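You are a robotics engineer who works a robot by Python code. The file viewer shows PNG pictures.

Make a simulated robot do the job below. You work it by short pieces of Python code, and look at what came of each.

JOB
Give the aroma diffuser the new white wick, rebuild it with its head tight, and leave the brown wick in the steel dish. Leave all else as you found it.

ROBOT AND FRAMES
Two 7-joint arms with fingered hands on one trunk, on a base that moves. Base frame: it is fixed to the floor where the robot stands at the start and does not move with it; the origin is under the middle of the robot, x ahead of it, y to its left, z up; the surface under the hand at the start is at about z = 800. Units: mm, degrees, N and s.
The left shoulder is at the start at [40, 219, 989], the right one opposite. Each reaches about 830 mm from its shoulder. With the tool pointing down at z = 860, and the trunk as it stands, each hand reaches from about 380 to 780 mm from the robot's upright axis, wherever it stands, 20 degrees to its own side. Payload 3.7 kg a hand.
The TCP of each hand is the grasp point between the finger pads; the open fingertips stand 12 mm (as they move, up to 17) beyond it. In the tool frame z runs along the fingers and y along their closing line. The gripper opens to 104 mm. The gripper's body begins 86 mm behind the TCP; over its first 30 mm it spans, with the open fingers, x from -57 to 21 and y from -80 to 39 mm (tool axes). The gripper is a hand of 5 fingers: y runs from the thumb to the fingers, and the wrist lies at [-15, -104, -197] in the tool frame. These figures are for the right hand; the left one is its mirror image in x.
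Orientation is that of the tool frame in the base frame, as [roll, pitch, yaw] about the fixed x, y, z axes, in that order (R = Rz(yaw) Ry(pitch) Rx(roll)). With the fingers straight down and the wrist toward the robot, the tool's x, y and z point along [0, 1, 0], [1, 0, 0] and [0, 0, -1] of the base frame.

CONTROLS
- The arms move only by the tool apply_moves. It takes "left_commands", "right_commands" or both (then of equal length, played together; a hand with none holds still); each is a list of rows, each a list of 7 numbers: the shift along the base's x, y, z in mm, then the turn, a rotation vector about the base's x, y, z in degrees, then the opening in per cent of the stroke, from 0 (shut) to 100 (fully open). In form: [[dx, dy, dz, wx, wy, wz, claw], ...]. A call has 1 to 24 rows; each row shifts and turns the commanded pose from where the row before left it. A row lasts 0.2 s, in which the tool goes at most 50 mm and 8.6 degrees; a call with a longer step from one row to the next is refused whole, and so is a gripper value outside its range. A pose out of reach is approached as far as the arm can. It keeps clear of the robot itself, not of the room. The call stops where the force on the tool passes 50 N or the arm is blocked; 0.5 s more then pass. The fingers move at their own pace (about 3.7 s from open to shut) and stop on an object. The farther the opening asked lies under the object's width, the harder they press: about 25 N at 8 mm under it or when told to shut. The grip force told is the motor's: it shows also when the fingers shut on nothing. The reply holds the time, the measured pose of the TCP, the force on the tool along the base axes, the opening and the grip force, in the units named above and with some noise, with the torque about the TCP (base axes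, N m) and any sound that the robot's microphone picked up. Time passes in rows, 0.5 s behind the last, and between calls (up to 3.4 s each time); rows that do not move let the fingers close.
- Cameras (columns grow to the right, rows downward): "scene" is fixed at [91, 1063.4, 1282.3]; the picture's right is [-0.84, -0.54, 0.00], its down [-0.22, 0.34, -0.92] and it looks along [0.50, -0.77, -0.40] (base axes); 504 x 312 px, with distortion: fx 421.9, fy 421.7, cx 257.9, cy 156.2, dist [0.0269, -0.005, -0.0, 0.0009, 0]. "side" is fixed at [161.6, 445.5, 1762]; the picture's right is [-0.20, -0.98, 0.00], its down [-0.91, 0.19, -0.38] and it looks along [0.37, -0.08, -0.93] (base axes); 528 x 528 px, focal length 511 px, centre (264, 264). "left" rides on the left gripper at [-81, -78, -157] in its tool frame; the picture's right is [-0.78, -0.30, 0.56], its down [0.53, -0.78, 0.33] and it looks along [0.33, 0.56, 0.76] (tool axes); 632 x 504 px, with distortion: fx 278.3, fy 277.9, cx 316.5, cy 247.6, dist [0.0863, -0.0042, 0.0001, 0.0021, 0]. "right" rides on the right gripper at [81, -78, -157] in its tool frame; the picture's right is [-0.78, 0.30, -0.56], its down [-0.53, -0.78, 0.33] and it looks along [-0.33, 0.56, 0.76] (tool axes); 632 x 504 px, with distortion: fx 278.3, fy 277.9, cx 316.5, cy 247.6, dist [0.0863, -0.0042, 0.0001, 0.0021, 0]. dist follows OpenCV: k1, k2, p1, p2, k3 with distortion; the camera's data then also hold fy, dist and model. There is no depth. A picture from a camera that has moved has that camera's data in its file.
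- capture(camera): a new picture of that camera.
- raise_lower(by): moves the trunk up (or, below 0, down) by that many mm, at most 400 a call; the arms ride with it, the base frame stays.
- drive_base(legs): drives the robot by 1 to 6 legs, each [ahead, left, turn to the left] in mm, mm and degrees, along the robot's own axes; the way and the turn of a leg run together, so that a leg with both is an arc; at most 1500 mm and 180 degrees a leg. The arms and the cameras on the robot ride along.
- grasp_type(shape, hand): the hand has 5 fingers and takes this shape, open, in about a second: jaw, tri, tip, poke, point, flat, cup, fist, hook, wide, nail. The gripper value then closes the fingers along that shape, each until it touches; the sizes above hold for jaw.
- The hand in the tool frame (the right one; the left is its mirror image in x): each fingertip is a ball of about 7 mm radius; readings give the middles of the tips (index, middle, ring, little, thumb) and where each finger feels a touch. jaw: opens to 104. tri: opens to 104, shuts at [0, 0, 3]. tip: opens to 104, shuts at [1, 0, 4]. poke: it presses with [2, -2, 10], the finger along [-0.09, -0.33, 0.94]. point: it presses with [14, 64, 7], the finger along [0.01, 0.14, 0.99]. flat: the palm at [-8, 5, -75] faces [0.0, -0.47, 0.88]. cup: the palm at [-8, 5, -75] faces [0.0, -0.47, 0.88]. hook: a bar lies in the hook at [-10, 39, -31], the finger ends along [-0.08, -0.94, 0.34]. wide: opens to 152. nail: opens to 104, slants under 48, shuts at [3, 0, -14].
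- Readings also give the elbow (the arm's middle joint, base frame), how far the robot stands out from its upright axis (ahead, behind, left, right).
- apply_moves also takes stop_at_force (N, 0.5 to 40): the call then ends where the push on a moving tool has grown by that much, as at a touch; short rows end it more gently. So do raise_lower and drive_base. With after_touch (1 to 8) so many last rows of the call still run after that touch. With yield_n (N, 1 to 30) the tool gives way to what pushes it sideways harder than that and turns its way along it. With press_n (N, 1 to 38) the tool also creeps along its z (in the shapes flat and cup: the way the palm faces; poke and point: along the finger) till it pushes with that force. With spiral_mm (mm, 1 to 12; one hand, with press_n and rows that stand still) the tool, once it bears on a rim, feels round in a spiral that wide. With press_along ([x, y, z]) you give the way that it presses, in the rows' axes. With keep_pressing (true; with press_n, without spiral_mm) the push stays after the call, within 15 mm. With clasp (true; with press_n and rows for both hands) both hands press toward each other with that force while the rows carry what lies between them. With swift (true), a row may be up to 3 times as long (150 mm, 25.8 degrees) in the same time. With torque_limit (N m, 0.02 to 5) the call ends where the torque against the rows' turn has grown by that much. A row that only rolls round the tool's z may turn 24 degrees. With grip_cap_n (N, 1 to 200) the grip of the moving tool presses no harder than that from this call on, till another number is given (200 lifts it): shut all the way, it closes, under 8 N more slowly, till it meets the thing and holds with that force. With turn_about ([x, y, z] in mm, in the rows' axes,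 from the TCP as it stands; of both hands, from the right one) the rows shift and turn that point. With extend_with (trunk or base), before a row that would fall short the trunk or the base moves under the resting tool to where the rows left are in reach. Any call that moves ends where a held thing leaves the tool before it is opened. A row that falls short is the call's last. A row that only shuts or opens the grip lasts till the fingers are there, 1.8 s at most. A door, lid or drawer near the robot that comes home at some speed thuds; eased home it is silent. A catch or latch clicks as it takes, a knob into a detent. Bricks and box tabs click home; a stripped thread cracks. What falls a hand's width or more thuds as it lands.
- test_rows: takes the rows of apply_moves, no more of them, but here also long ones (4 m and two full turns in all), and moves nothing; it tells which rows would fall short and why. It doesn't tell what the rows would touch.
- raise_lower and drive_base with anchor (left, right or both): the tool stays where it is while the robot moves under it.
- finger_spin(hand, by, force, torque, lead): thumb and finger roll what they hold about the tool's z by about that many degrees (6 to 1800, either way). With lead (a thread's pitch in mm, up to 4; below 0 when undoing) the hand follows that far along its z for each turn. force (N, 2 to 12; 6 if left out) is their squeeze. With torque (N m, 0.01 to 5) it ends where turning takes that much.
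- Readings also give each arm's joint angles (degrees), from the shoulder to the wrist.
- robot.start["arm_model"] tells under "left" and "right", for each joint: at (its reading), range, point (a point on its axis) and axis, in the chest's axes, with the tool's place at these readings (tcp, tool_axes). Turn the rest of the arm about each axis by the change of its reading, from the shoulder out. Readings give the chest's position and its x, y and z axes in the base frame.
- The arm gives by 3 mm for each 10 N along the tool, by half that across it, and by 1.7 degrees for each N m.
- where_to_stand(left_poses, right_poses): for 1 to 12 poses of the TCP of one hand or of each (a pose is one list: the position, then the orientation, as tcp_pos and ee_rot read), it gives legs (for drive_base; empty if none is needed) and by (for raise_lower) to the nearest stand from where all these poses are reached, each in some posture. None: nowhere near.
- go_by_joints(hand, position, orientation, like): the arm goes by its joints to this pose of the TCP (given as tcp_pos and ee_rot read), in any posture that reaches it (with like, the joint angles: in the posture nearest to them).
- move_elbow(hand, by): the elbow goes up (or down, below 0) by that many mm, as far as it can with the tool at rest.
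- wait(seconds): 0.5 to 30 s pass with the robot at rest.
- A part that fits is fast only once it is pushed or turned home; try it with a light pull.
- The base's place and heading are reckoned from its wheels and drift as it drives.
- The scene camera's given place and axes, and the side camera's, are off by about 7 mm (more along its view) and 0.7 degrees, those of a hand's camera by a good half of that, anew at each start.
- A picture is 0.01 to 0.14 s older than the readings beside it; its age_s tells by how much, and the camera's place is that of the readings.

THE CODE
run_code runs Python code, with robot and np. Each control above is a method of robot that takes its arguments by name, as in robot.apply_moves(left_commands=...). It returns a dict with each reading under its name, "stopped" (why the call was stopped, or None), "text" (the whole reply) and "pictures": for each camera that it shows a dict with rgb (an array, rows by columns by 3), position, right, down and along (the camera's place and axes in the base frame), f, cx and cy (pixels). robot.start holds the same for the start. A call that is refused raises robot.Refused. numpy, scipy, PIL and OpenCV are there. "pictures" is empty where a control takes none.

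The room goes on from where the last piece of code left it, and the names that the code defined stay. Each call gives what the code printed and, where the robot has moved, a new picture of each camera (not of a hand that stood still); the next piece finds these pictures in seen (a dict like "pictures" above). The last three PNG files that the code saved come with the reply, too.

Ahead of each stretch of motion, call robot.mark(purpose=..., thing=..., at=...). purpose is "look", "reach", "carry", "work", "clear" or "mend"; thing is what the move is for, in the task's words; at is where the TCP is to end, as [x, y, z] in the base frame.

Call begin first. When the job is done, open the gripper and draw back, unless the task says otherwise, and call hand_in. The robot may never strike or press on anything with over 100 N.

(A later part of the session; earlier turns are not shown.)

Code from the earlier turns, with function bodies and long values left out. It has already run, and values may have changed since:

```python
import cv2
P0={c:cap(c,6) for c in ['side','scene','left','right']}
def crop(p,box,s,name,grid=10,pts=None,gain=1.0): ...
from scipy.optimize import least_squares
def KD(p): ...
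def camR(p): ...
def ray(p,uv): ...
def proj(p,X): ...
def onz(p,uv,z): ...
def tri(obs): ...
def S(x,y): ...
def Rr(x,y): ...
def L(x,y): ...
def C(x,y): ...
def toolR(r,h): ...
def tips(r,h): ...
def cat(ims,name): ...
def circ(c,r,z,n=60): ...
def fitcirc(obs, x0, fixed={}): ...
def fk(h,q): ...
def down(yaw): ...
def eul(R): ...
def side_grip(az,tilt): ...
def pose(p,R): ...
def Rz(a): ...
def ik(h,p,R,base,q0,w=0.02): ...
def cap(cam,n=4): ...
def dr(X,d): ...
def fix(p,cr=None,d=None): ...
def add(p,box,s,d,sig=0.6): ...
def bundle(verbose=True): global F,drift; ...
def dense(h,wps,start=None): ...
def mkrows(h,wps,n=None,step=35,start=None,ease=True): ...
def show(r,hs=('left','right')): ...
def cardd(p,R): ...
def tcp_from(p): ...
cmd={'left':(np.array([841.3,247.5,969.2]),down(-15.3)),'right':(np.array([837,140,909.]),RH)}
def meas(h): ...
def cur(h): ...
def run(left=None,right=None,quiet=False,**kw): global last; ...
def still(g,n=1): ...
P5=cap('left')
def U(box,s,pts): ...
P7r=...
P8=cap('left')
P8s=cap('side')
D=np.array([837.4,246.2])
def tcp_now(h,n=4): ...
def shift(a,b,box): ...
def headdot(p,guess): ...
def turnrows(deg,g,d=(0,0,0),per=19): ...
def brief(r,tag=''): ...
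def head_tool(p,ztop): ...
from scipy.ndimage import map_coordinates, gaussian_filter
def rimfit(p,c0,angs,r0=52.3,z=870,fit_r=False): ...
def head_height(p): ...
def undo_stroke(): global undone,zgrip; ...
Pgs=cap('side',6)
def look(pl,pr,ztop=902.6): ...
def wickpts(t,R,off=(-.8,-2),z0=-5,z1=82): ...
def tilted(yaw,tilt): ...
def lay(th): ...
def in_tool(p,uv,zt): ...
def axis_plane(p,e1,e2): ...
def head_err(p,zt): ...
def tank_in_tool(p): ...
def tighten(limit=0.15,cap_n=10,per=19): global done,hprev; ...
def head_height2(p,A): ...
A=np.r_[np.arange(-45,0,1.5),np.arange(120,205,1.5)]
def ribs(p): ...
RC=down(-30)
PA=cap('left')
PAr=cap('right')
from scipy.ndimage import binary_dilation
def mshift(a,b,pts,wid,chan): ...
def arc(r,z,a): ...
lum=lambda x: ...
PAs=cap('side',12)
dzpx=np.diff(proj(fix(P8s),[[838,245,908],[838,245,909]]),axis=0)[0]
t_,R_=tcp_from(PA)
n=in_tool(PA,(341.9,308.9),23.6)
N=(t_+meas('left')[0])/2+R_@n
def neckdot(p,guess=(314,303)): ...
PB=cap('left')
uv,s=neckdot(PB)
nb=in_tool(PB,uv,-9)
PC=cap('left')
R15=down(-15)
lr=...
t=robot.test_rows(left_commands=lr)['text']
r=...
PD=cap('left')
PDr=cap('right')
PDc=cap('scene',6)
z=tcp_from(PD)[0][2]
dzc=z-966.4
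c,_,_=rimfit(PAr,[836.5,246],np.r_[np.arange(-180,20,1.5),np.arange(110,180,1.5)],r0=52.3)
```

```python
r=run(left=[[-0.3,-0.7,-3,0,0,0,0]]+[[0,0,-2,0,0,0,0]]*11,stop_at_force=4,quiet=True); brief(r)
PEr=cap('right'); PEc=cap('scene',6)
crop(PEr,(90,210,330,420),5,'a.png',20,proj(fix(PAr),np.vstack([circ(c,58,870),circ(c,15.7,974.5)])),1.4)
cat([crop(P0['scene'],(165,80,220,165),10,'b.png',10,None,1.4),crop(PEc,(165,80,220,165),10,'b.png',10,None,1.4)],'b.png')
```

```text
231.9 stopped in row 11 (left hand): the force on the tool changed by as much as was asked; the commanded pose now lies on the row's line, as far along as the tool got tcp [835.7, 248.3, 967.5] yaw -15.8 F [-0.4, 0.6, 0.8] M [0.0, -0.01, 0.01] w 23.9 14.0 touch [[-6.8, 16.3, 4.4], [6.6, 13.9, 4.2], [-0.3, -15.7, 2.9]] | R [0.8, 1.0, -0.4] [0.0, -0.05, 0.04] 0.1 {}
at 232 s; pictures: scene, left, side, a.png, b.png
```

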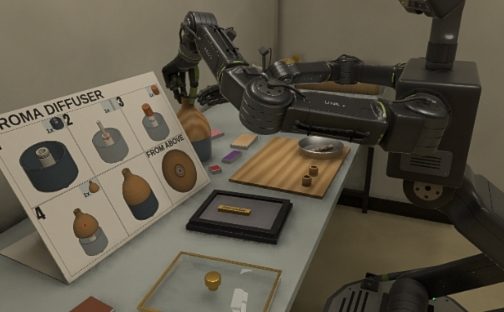

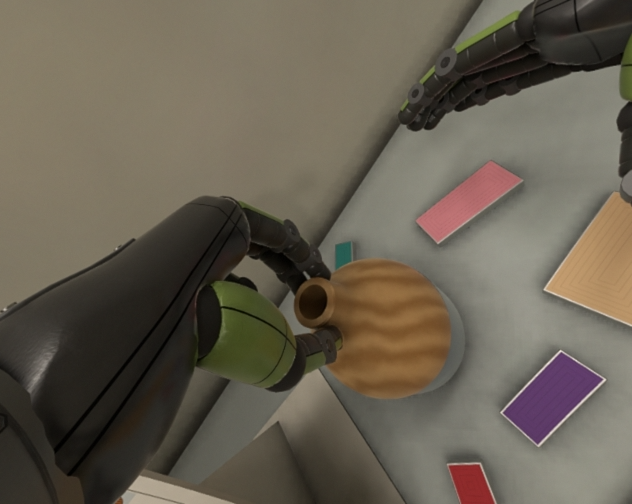

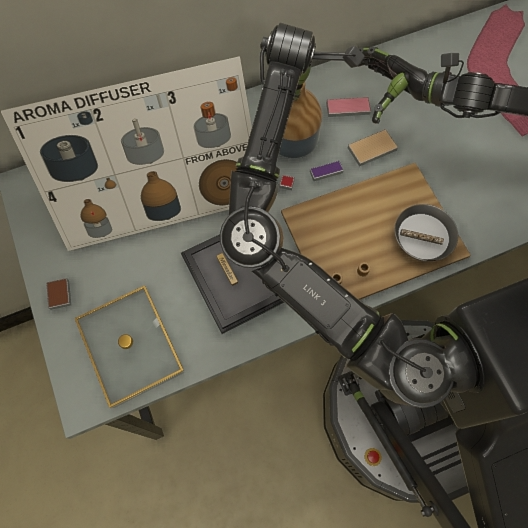

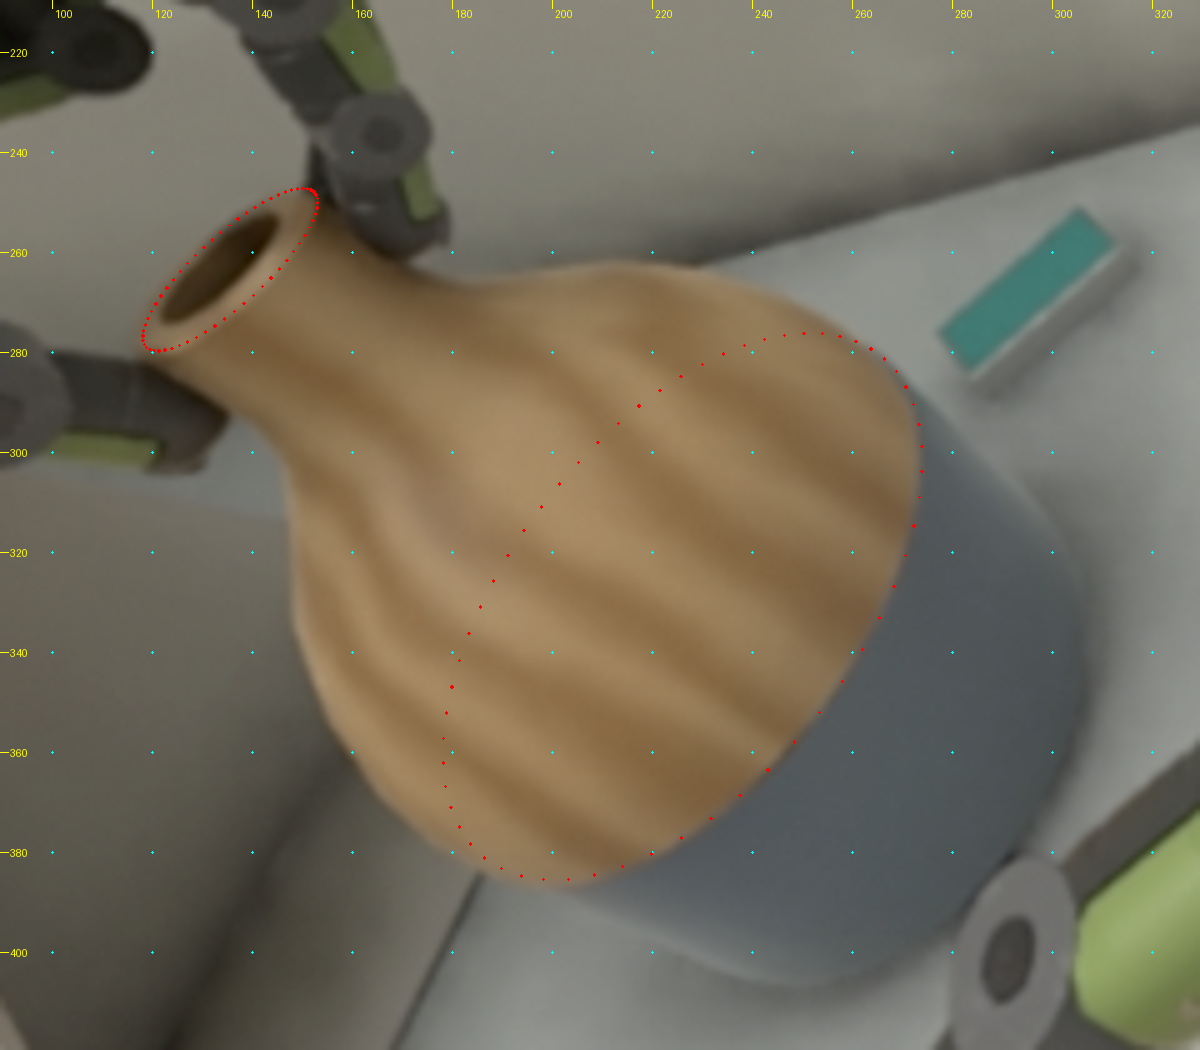

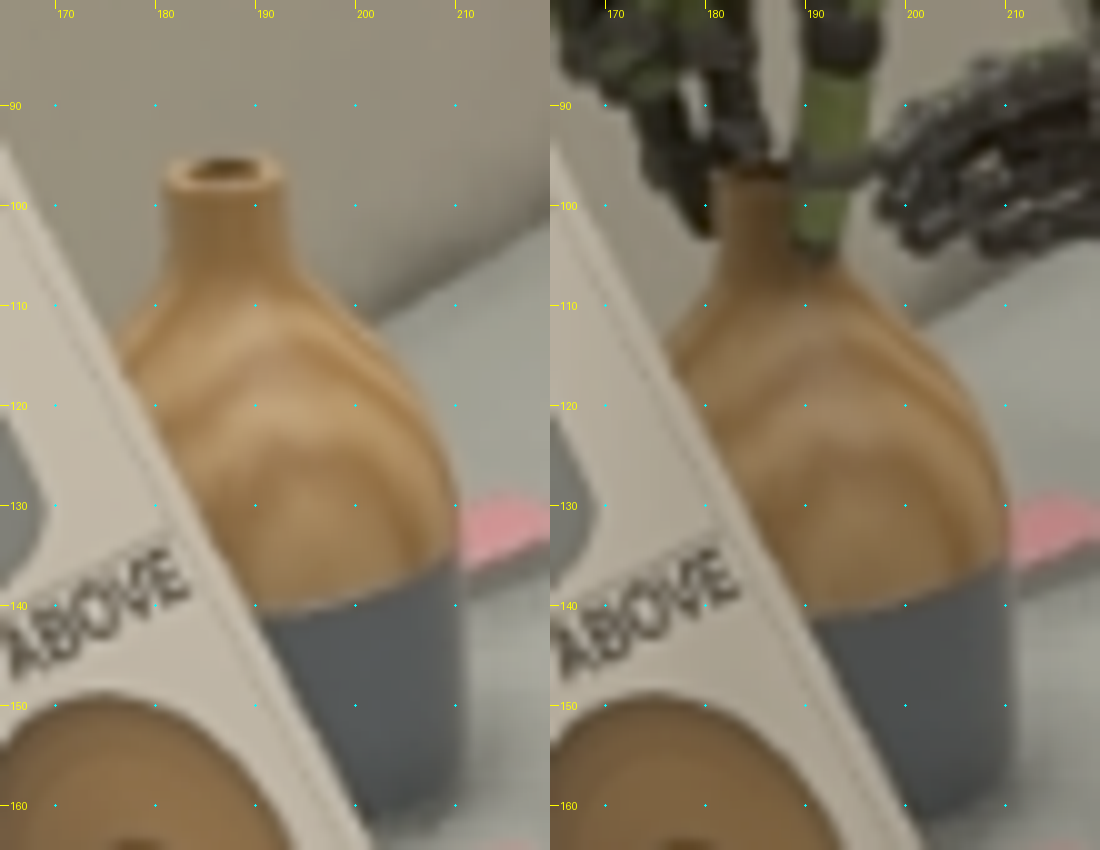

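```python
robot.mark(purpose='clear',thing='aroma diffuser',at=[620,290,1055])
r=run(left=still(55,1),quiet=True); brief(r)
cmd['right']=meas('right')
lr=mkrows('left',[([836,248,1010],R15,55),([790,248,1045],R15,100),([620,290,1055],down(-15),100)],n=11)
rr=mkrows('right',[([770,30,990],side_grip(88,35))],n=11)
t=robot.test_rows(left_commands=lr,right_commands=rr)['text']; print(t[:40])
if t.startswith('every') and r['left_width']>50: r=run(left=lr,right=rr)
PFs=cap('side',6); PFc=cap('scene',6)
cat([crop(P0['side'],(230,50,480,320),2.6,'a.png',0),crop(PFs,(230,50,480,320),2.6,'a.png',0)],'a.png')
cat([crop(P0['scene'],(160,80,360,220),3.3,'b.png',0),crop(PFc,(160,80,360,220),3.3,'b.png',0)],'b.png')
print('diffuser',shift(P0['side'],PFs,(265,72,325,160)),shift(P0['scene'],PFc,(178,90,212,145)),'card',shift(P0['side'],PFs,(20,60,240,150)))
```

```text
233.4 None tcp [835.7, 248.3, 967.2] yaw -15.8 F [0.19, -0.11, 0.17] M [0.01, 0.0, 0.0] w 57.5 0.1 touch [] | R [0.1, 0.0, -0.3] [0.0, -0.01, -0.01] 0.0 {}
every row is in reach
left fingertips at
t 236.6 stopped None {"left joints allow a turn about the tool's z of": [100.0, -140.0], "right joints allow a turn about the tool's z of": [360.0, -40.0]}
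left {'tcp_pos': [622.1, 289.5, 1057.5], 'ee_rot': [179.8, 0.2, 75.2], 'force': [-0.2, -0.3, 0.0], 'moment': [-0.05, -0.02, -0.02], 'width': 97.7, 'finger_force': 0.1, 'shape': 'tri', 'fingertips': [[-8.9, 53.6, 4.2], [8.7, 59.2, 3.6], [25.5, -6.8, -55.7], [38.1, -7.9, -62.1], [-0.1, -58.6, 1.8]], 'joint angles': [112.2, 58.8, -63.4, 105.2, 98.3, -96.5, 26.8], 'elbow': [366.3, 491.2, 1063.4]}
right {'tcp_pos': [768.4, 31.6, 990.3], 'ee_rot': [179.7, -55.0, 88.1], 'force': [0.7, -0.1, 0.5], 'moment': [0.0, -0.05, 0.02], 'width': 151.7, 'finger_force': 0.1, 'shape': 'wide', 'fingertips': [[5.9, 81.8, -14.9], [-11.5, 82.9, -12.5], [-27.5, 82.7, -16.9], [-46.2, 78.3, -38.1], [0.4, -83.0, -14.9]], 'joint angles': [97.8, 48.2, -78.7, 115.4, -116.7, 51.7, -69.5], 'elbow': [583.3, -410.0, 1024.1]}
chest [248.6, -19.1, 987.1]
cmd {'left': array([ 620.,  290., 1055.]), 'right': array([770.,  30., 990.])}
diffuser (array([-0.84,  1.25], dtype=float32), 0.635) (array([-0.02,  0.05], dtype=float32), 0.995) card (array([0.03, 0.  ], dtype=float32), 0.997)
at 240 s; pictures: scene, right, left, side, a.png, b.png
```

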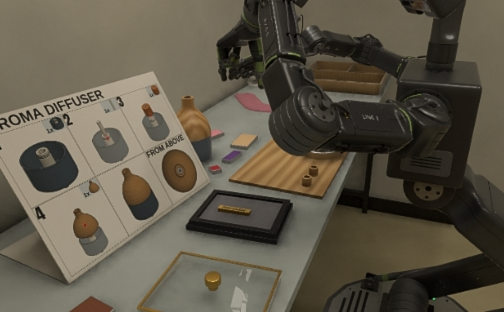

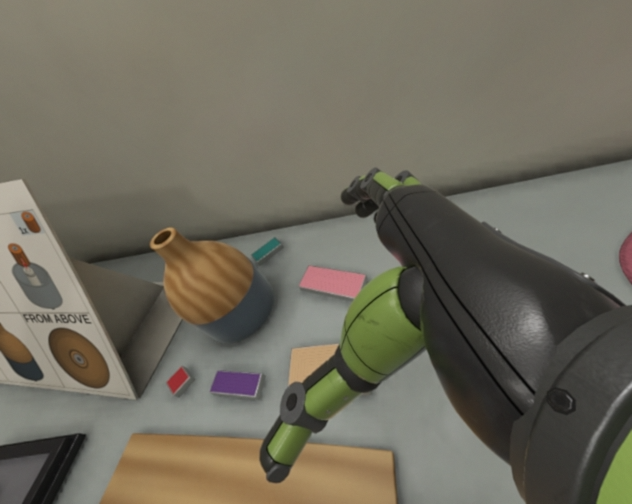

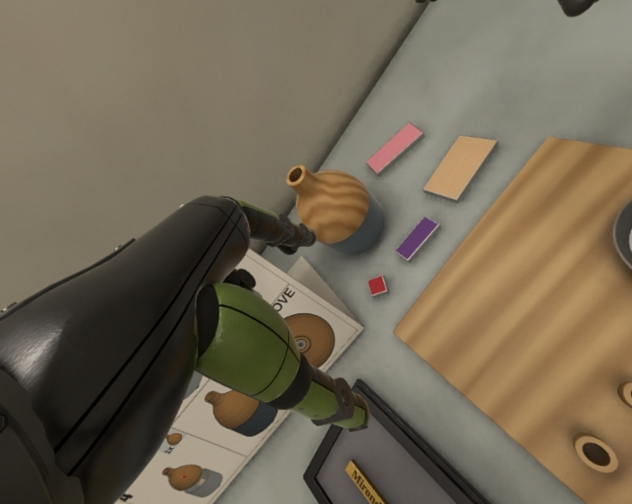

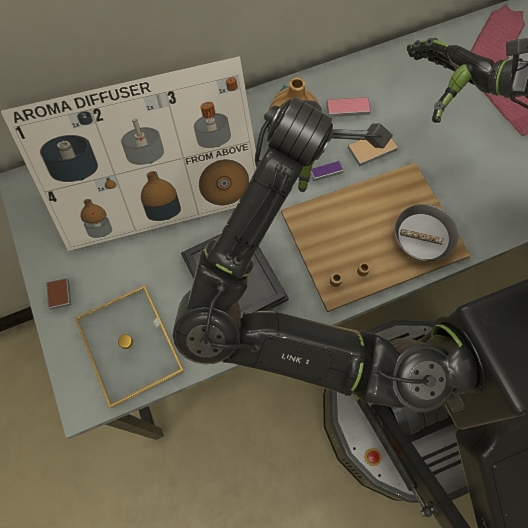

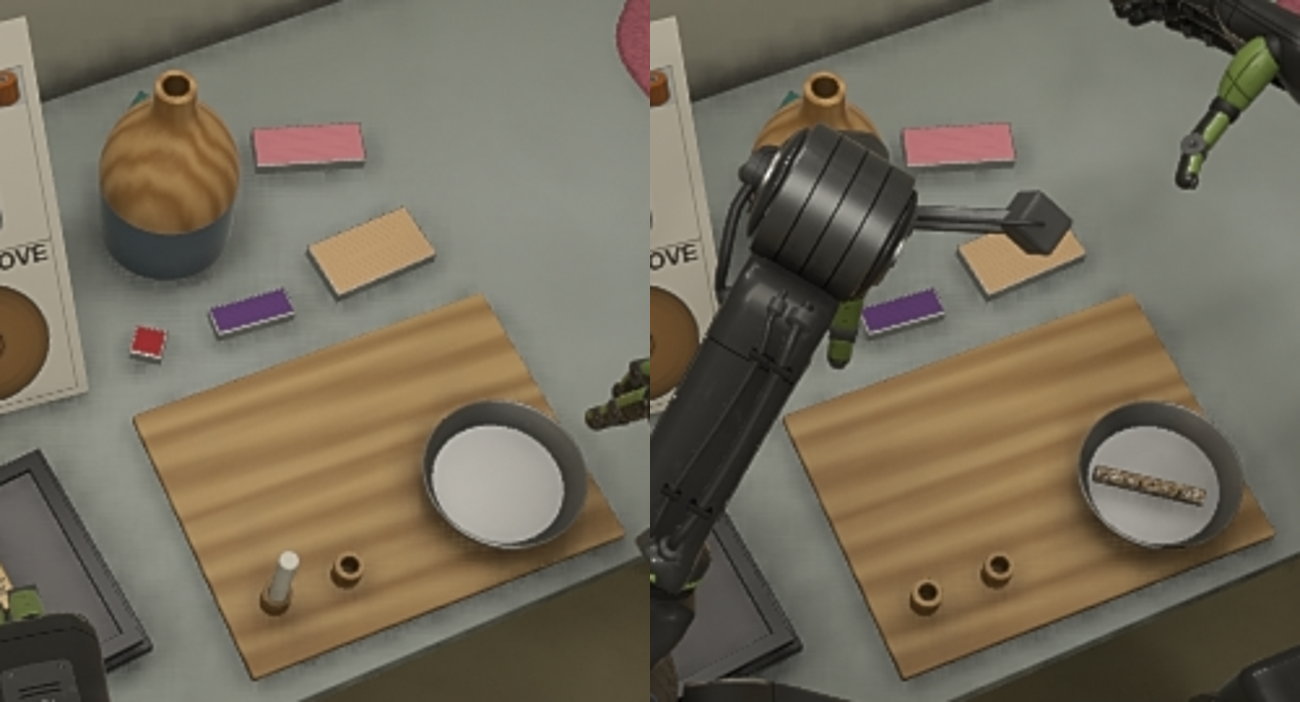

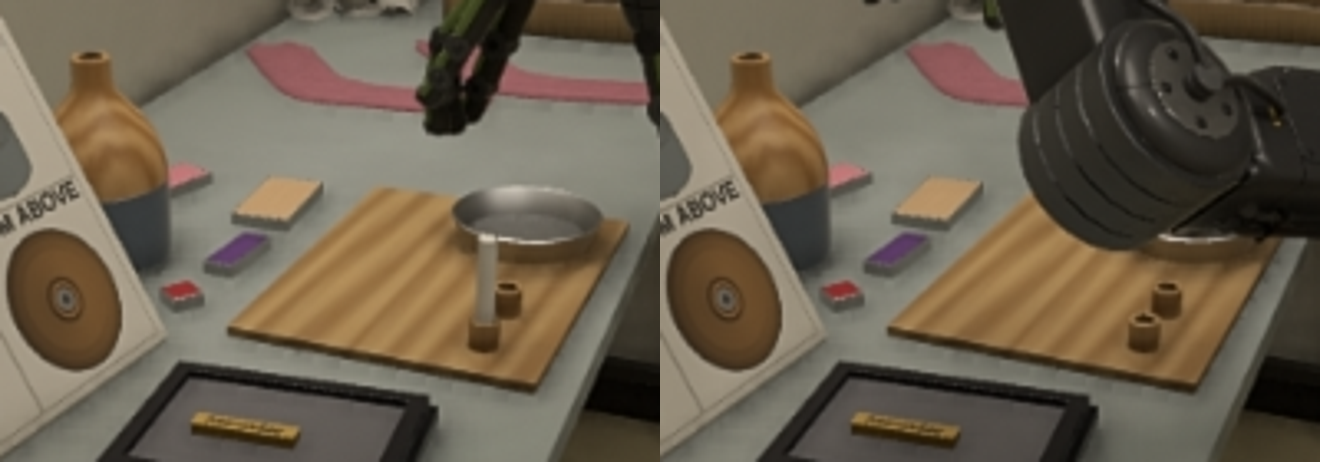

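Request:
hand_in()

```text
Handed in.
```

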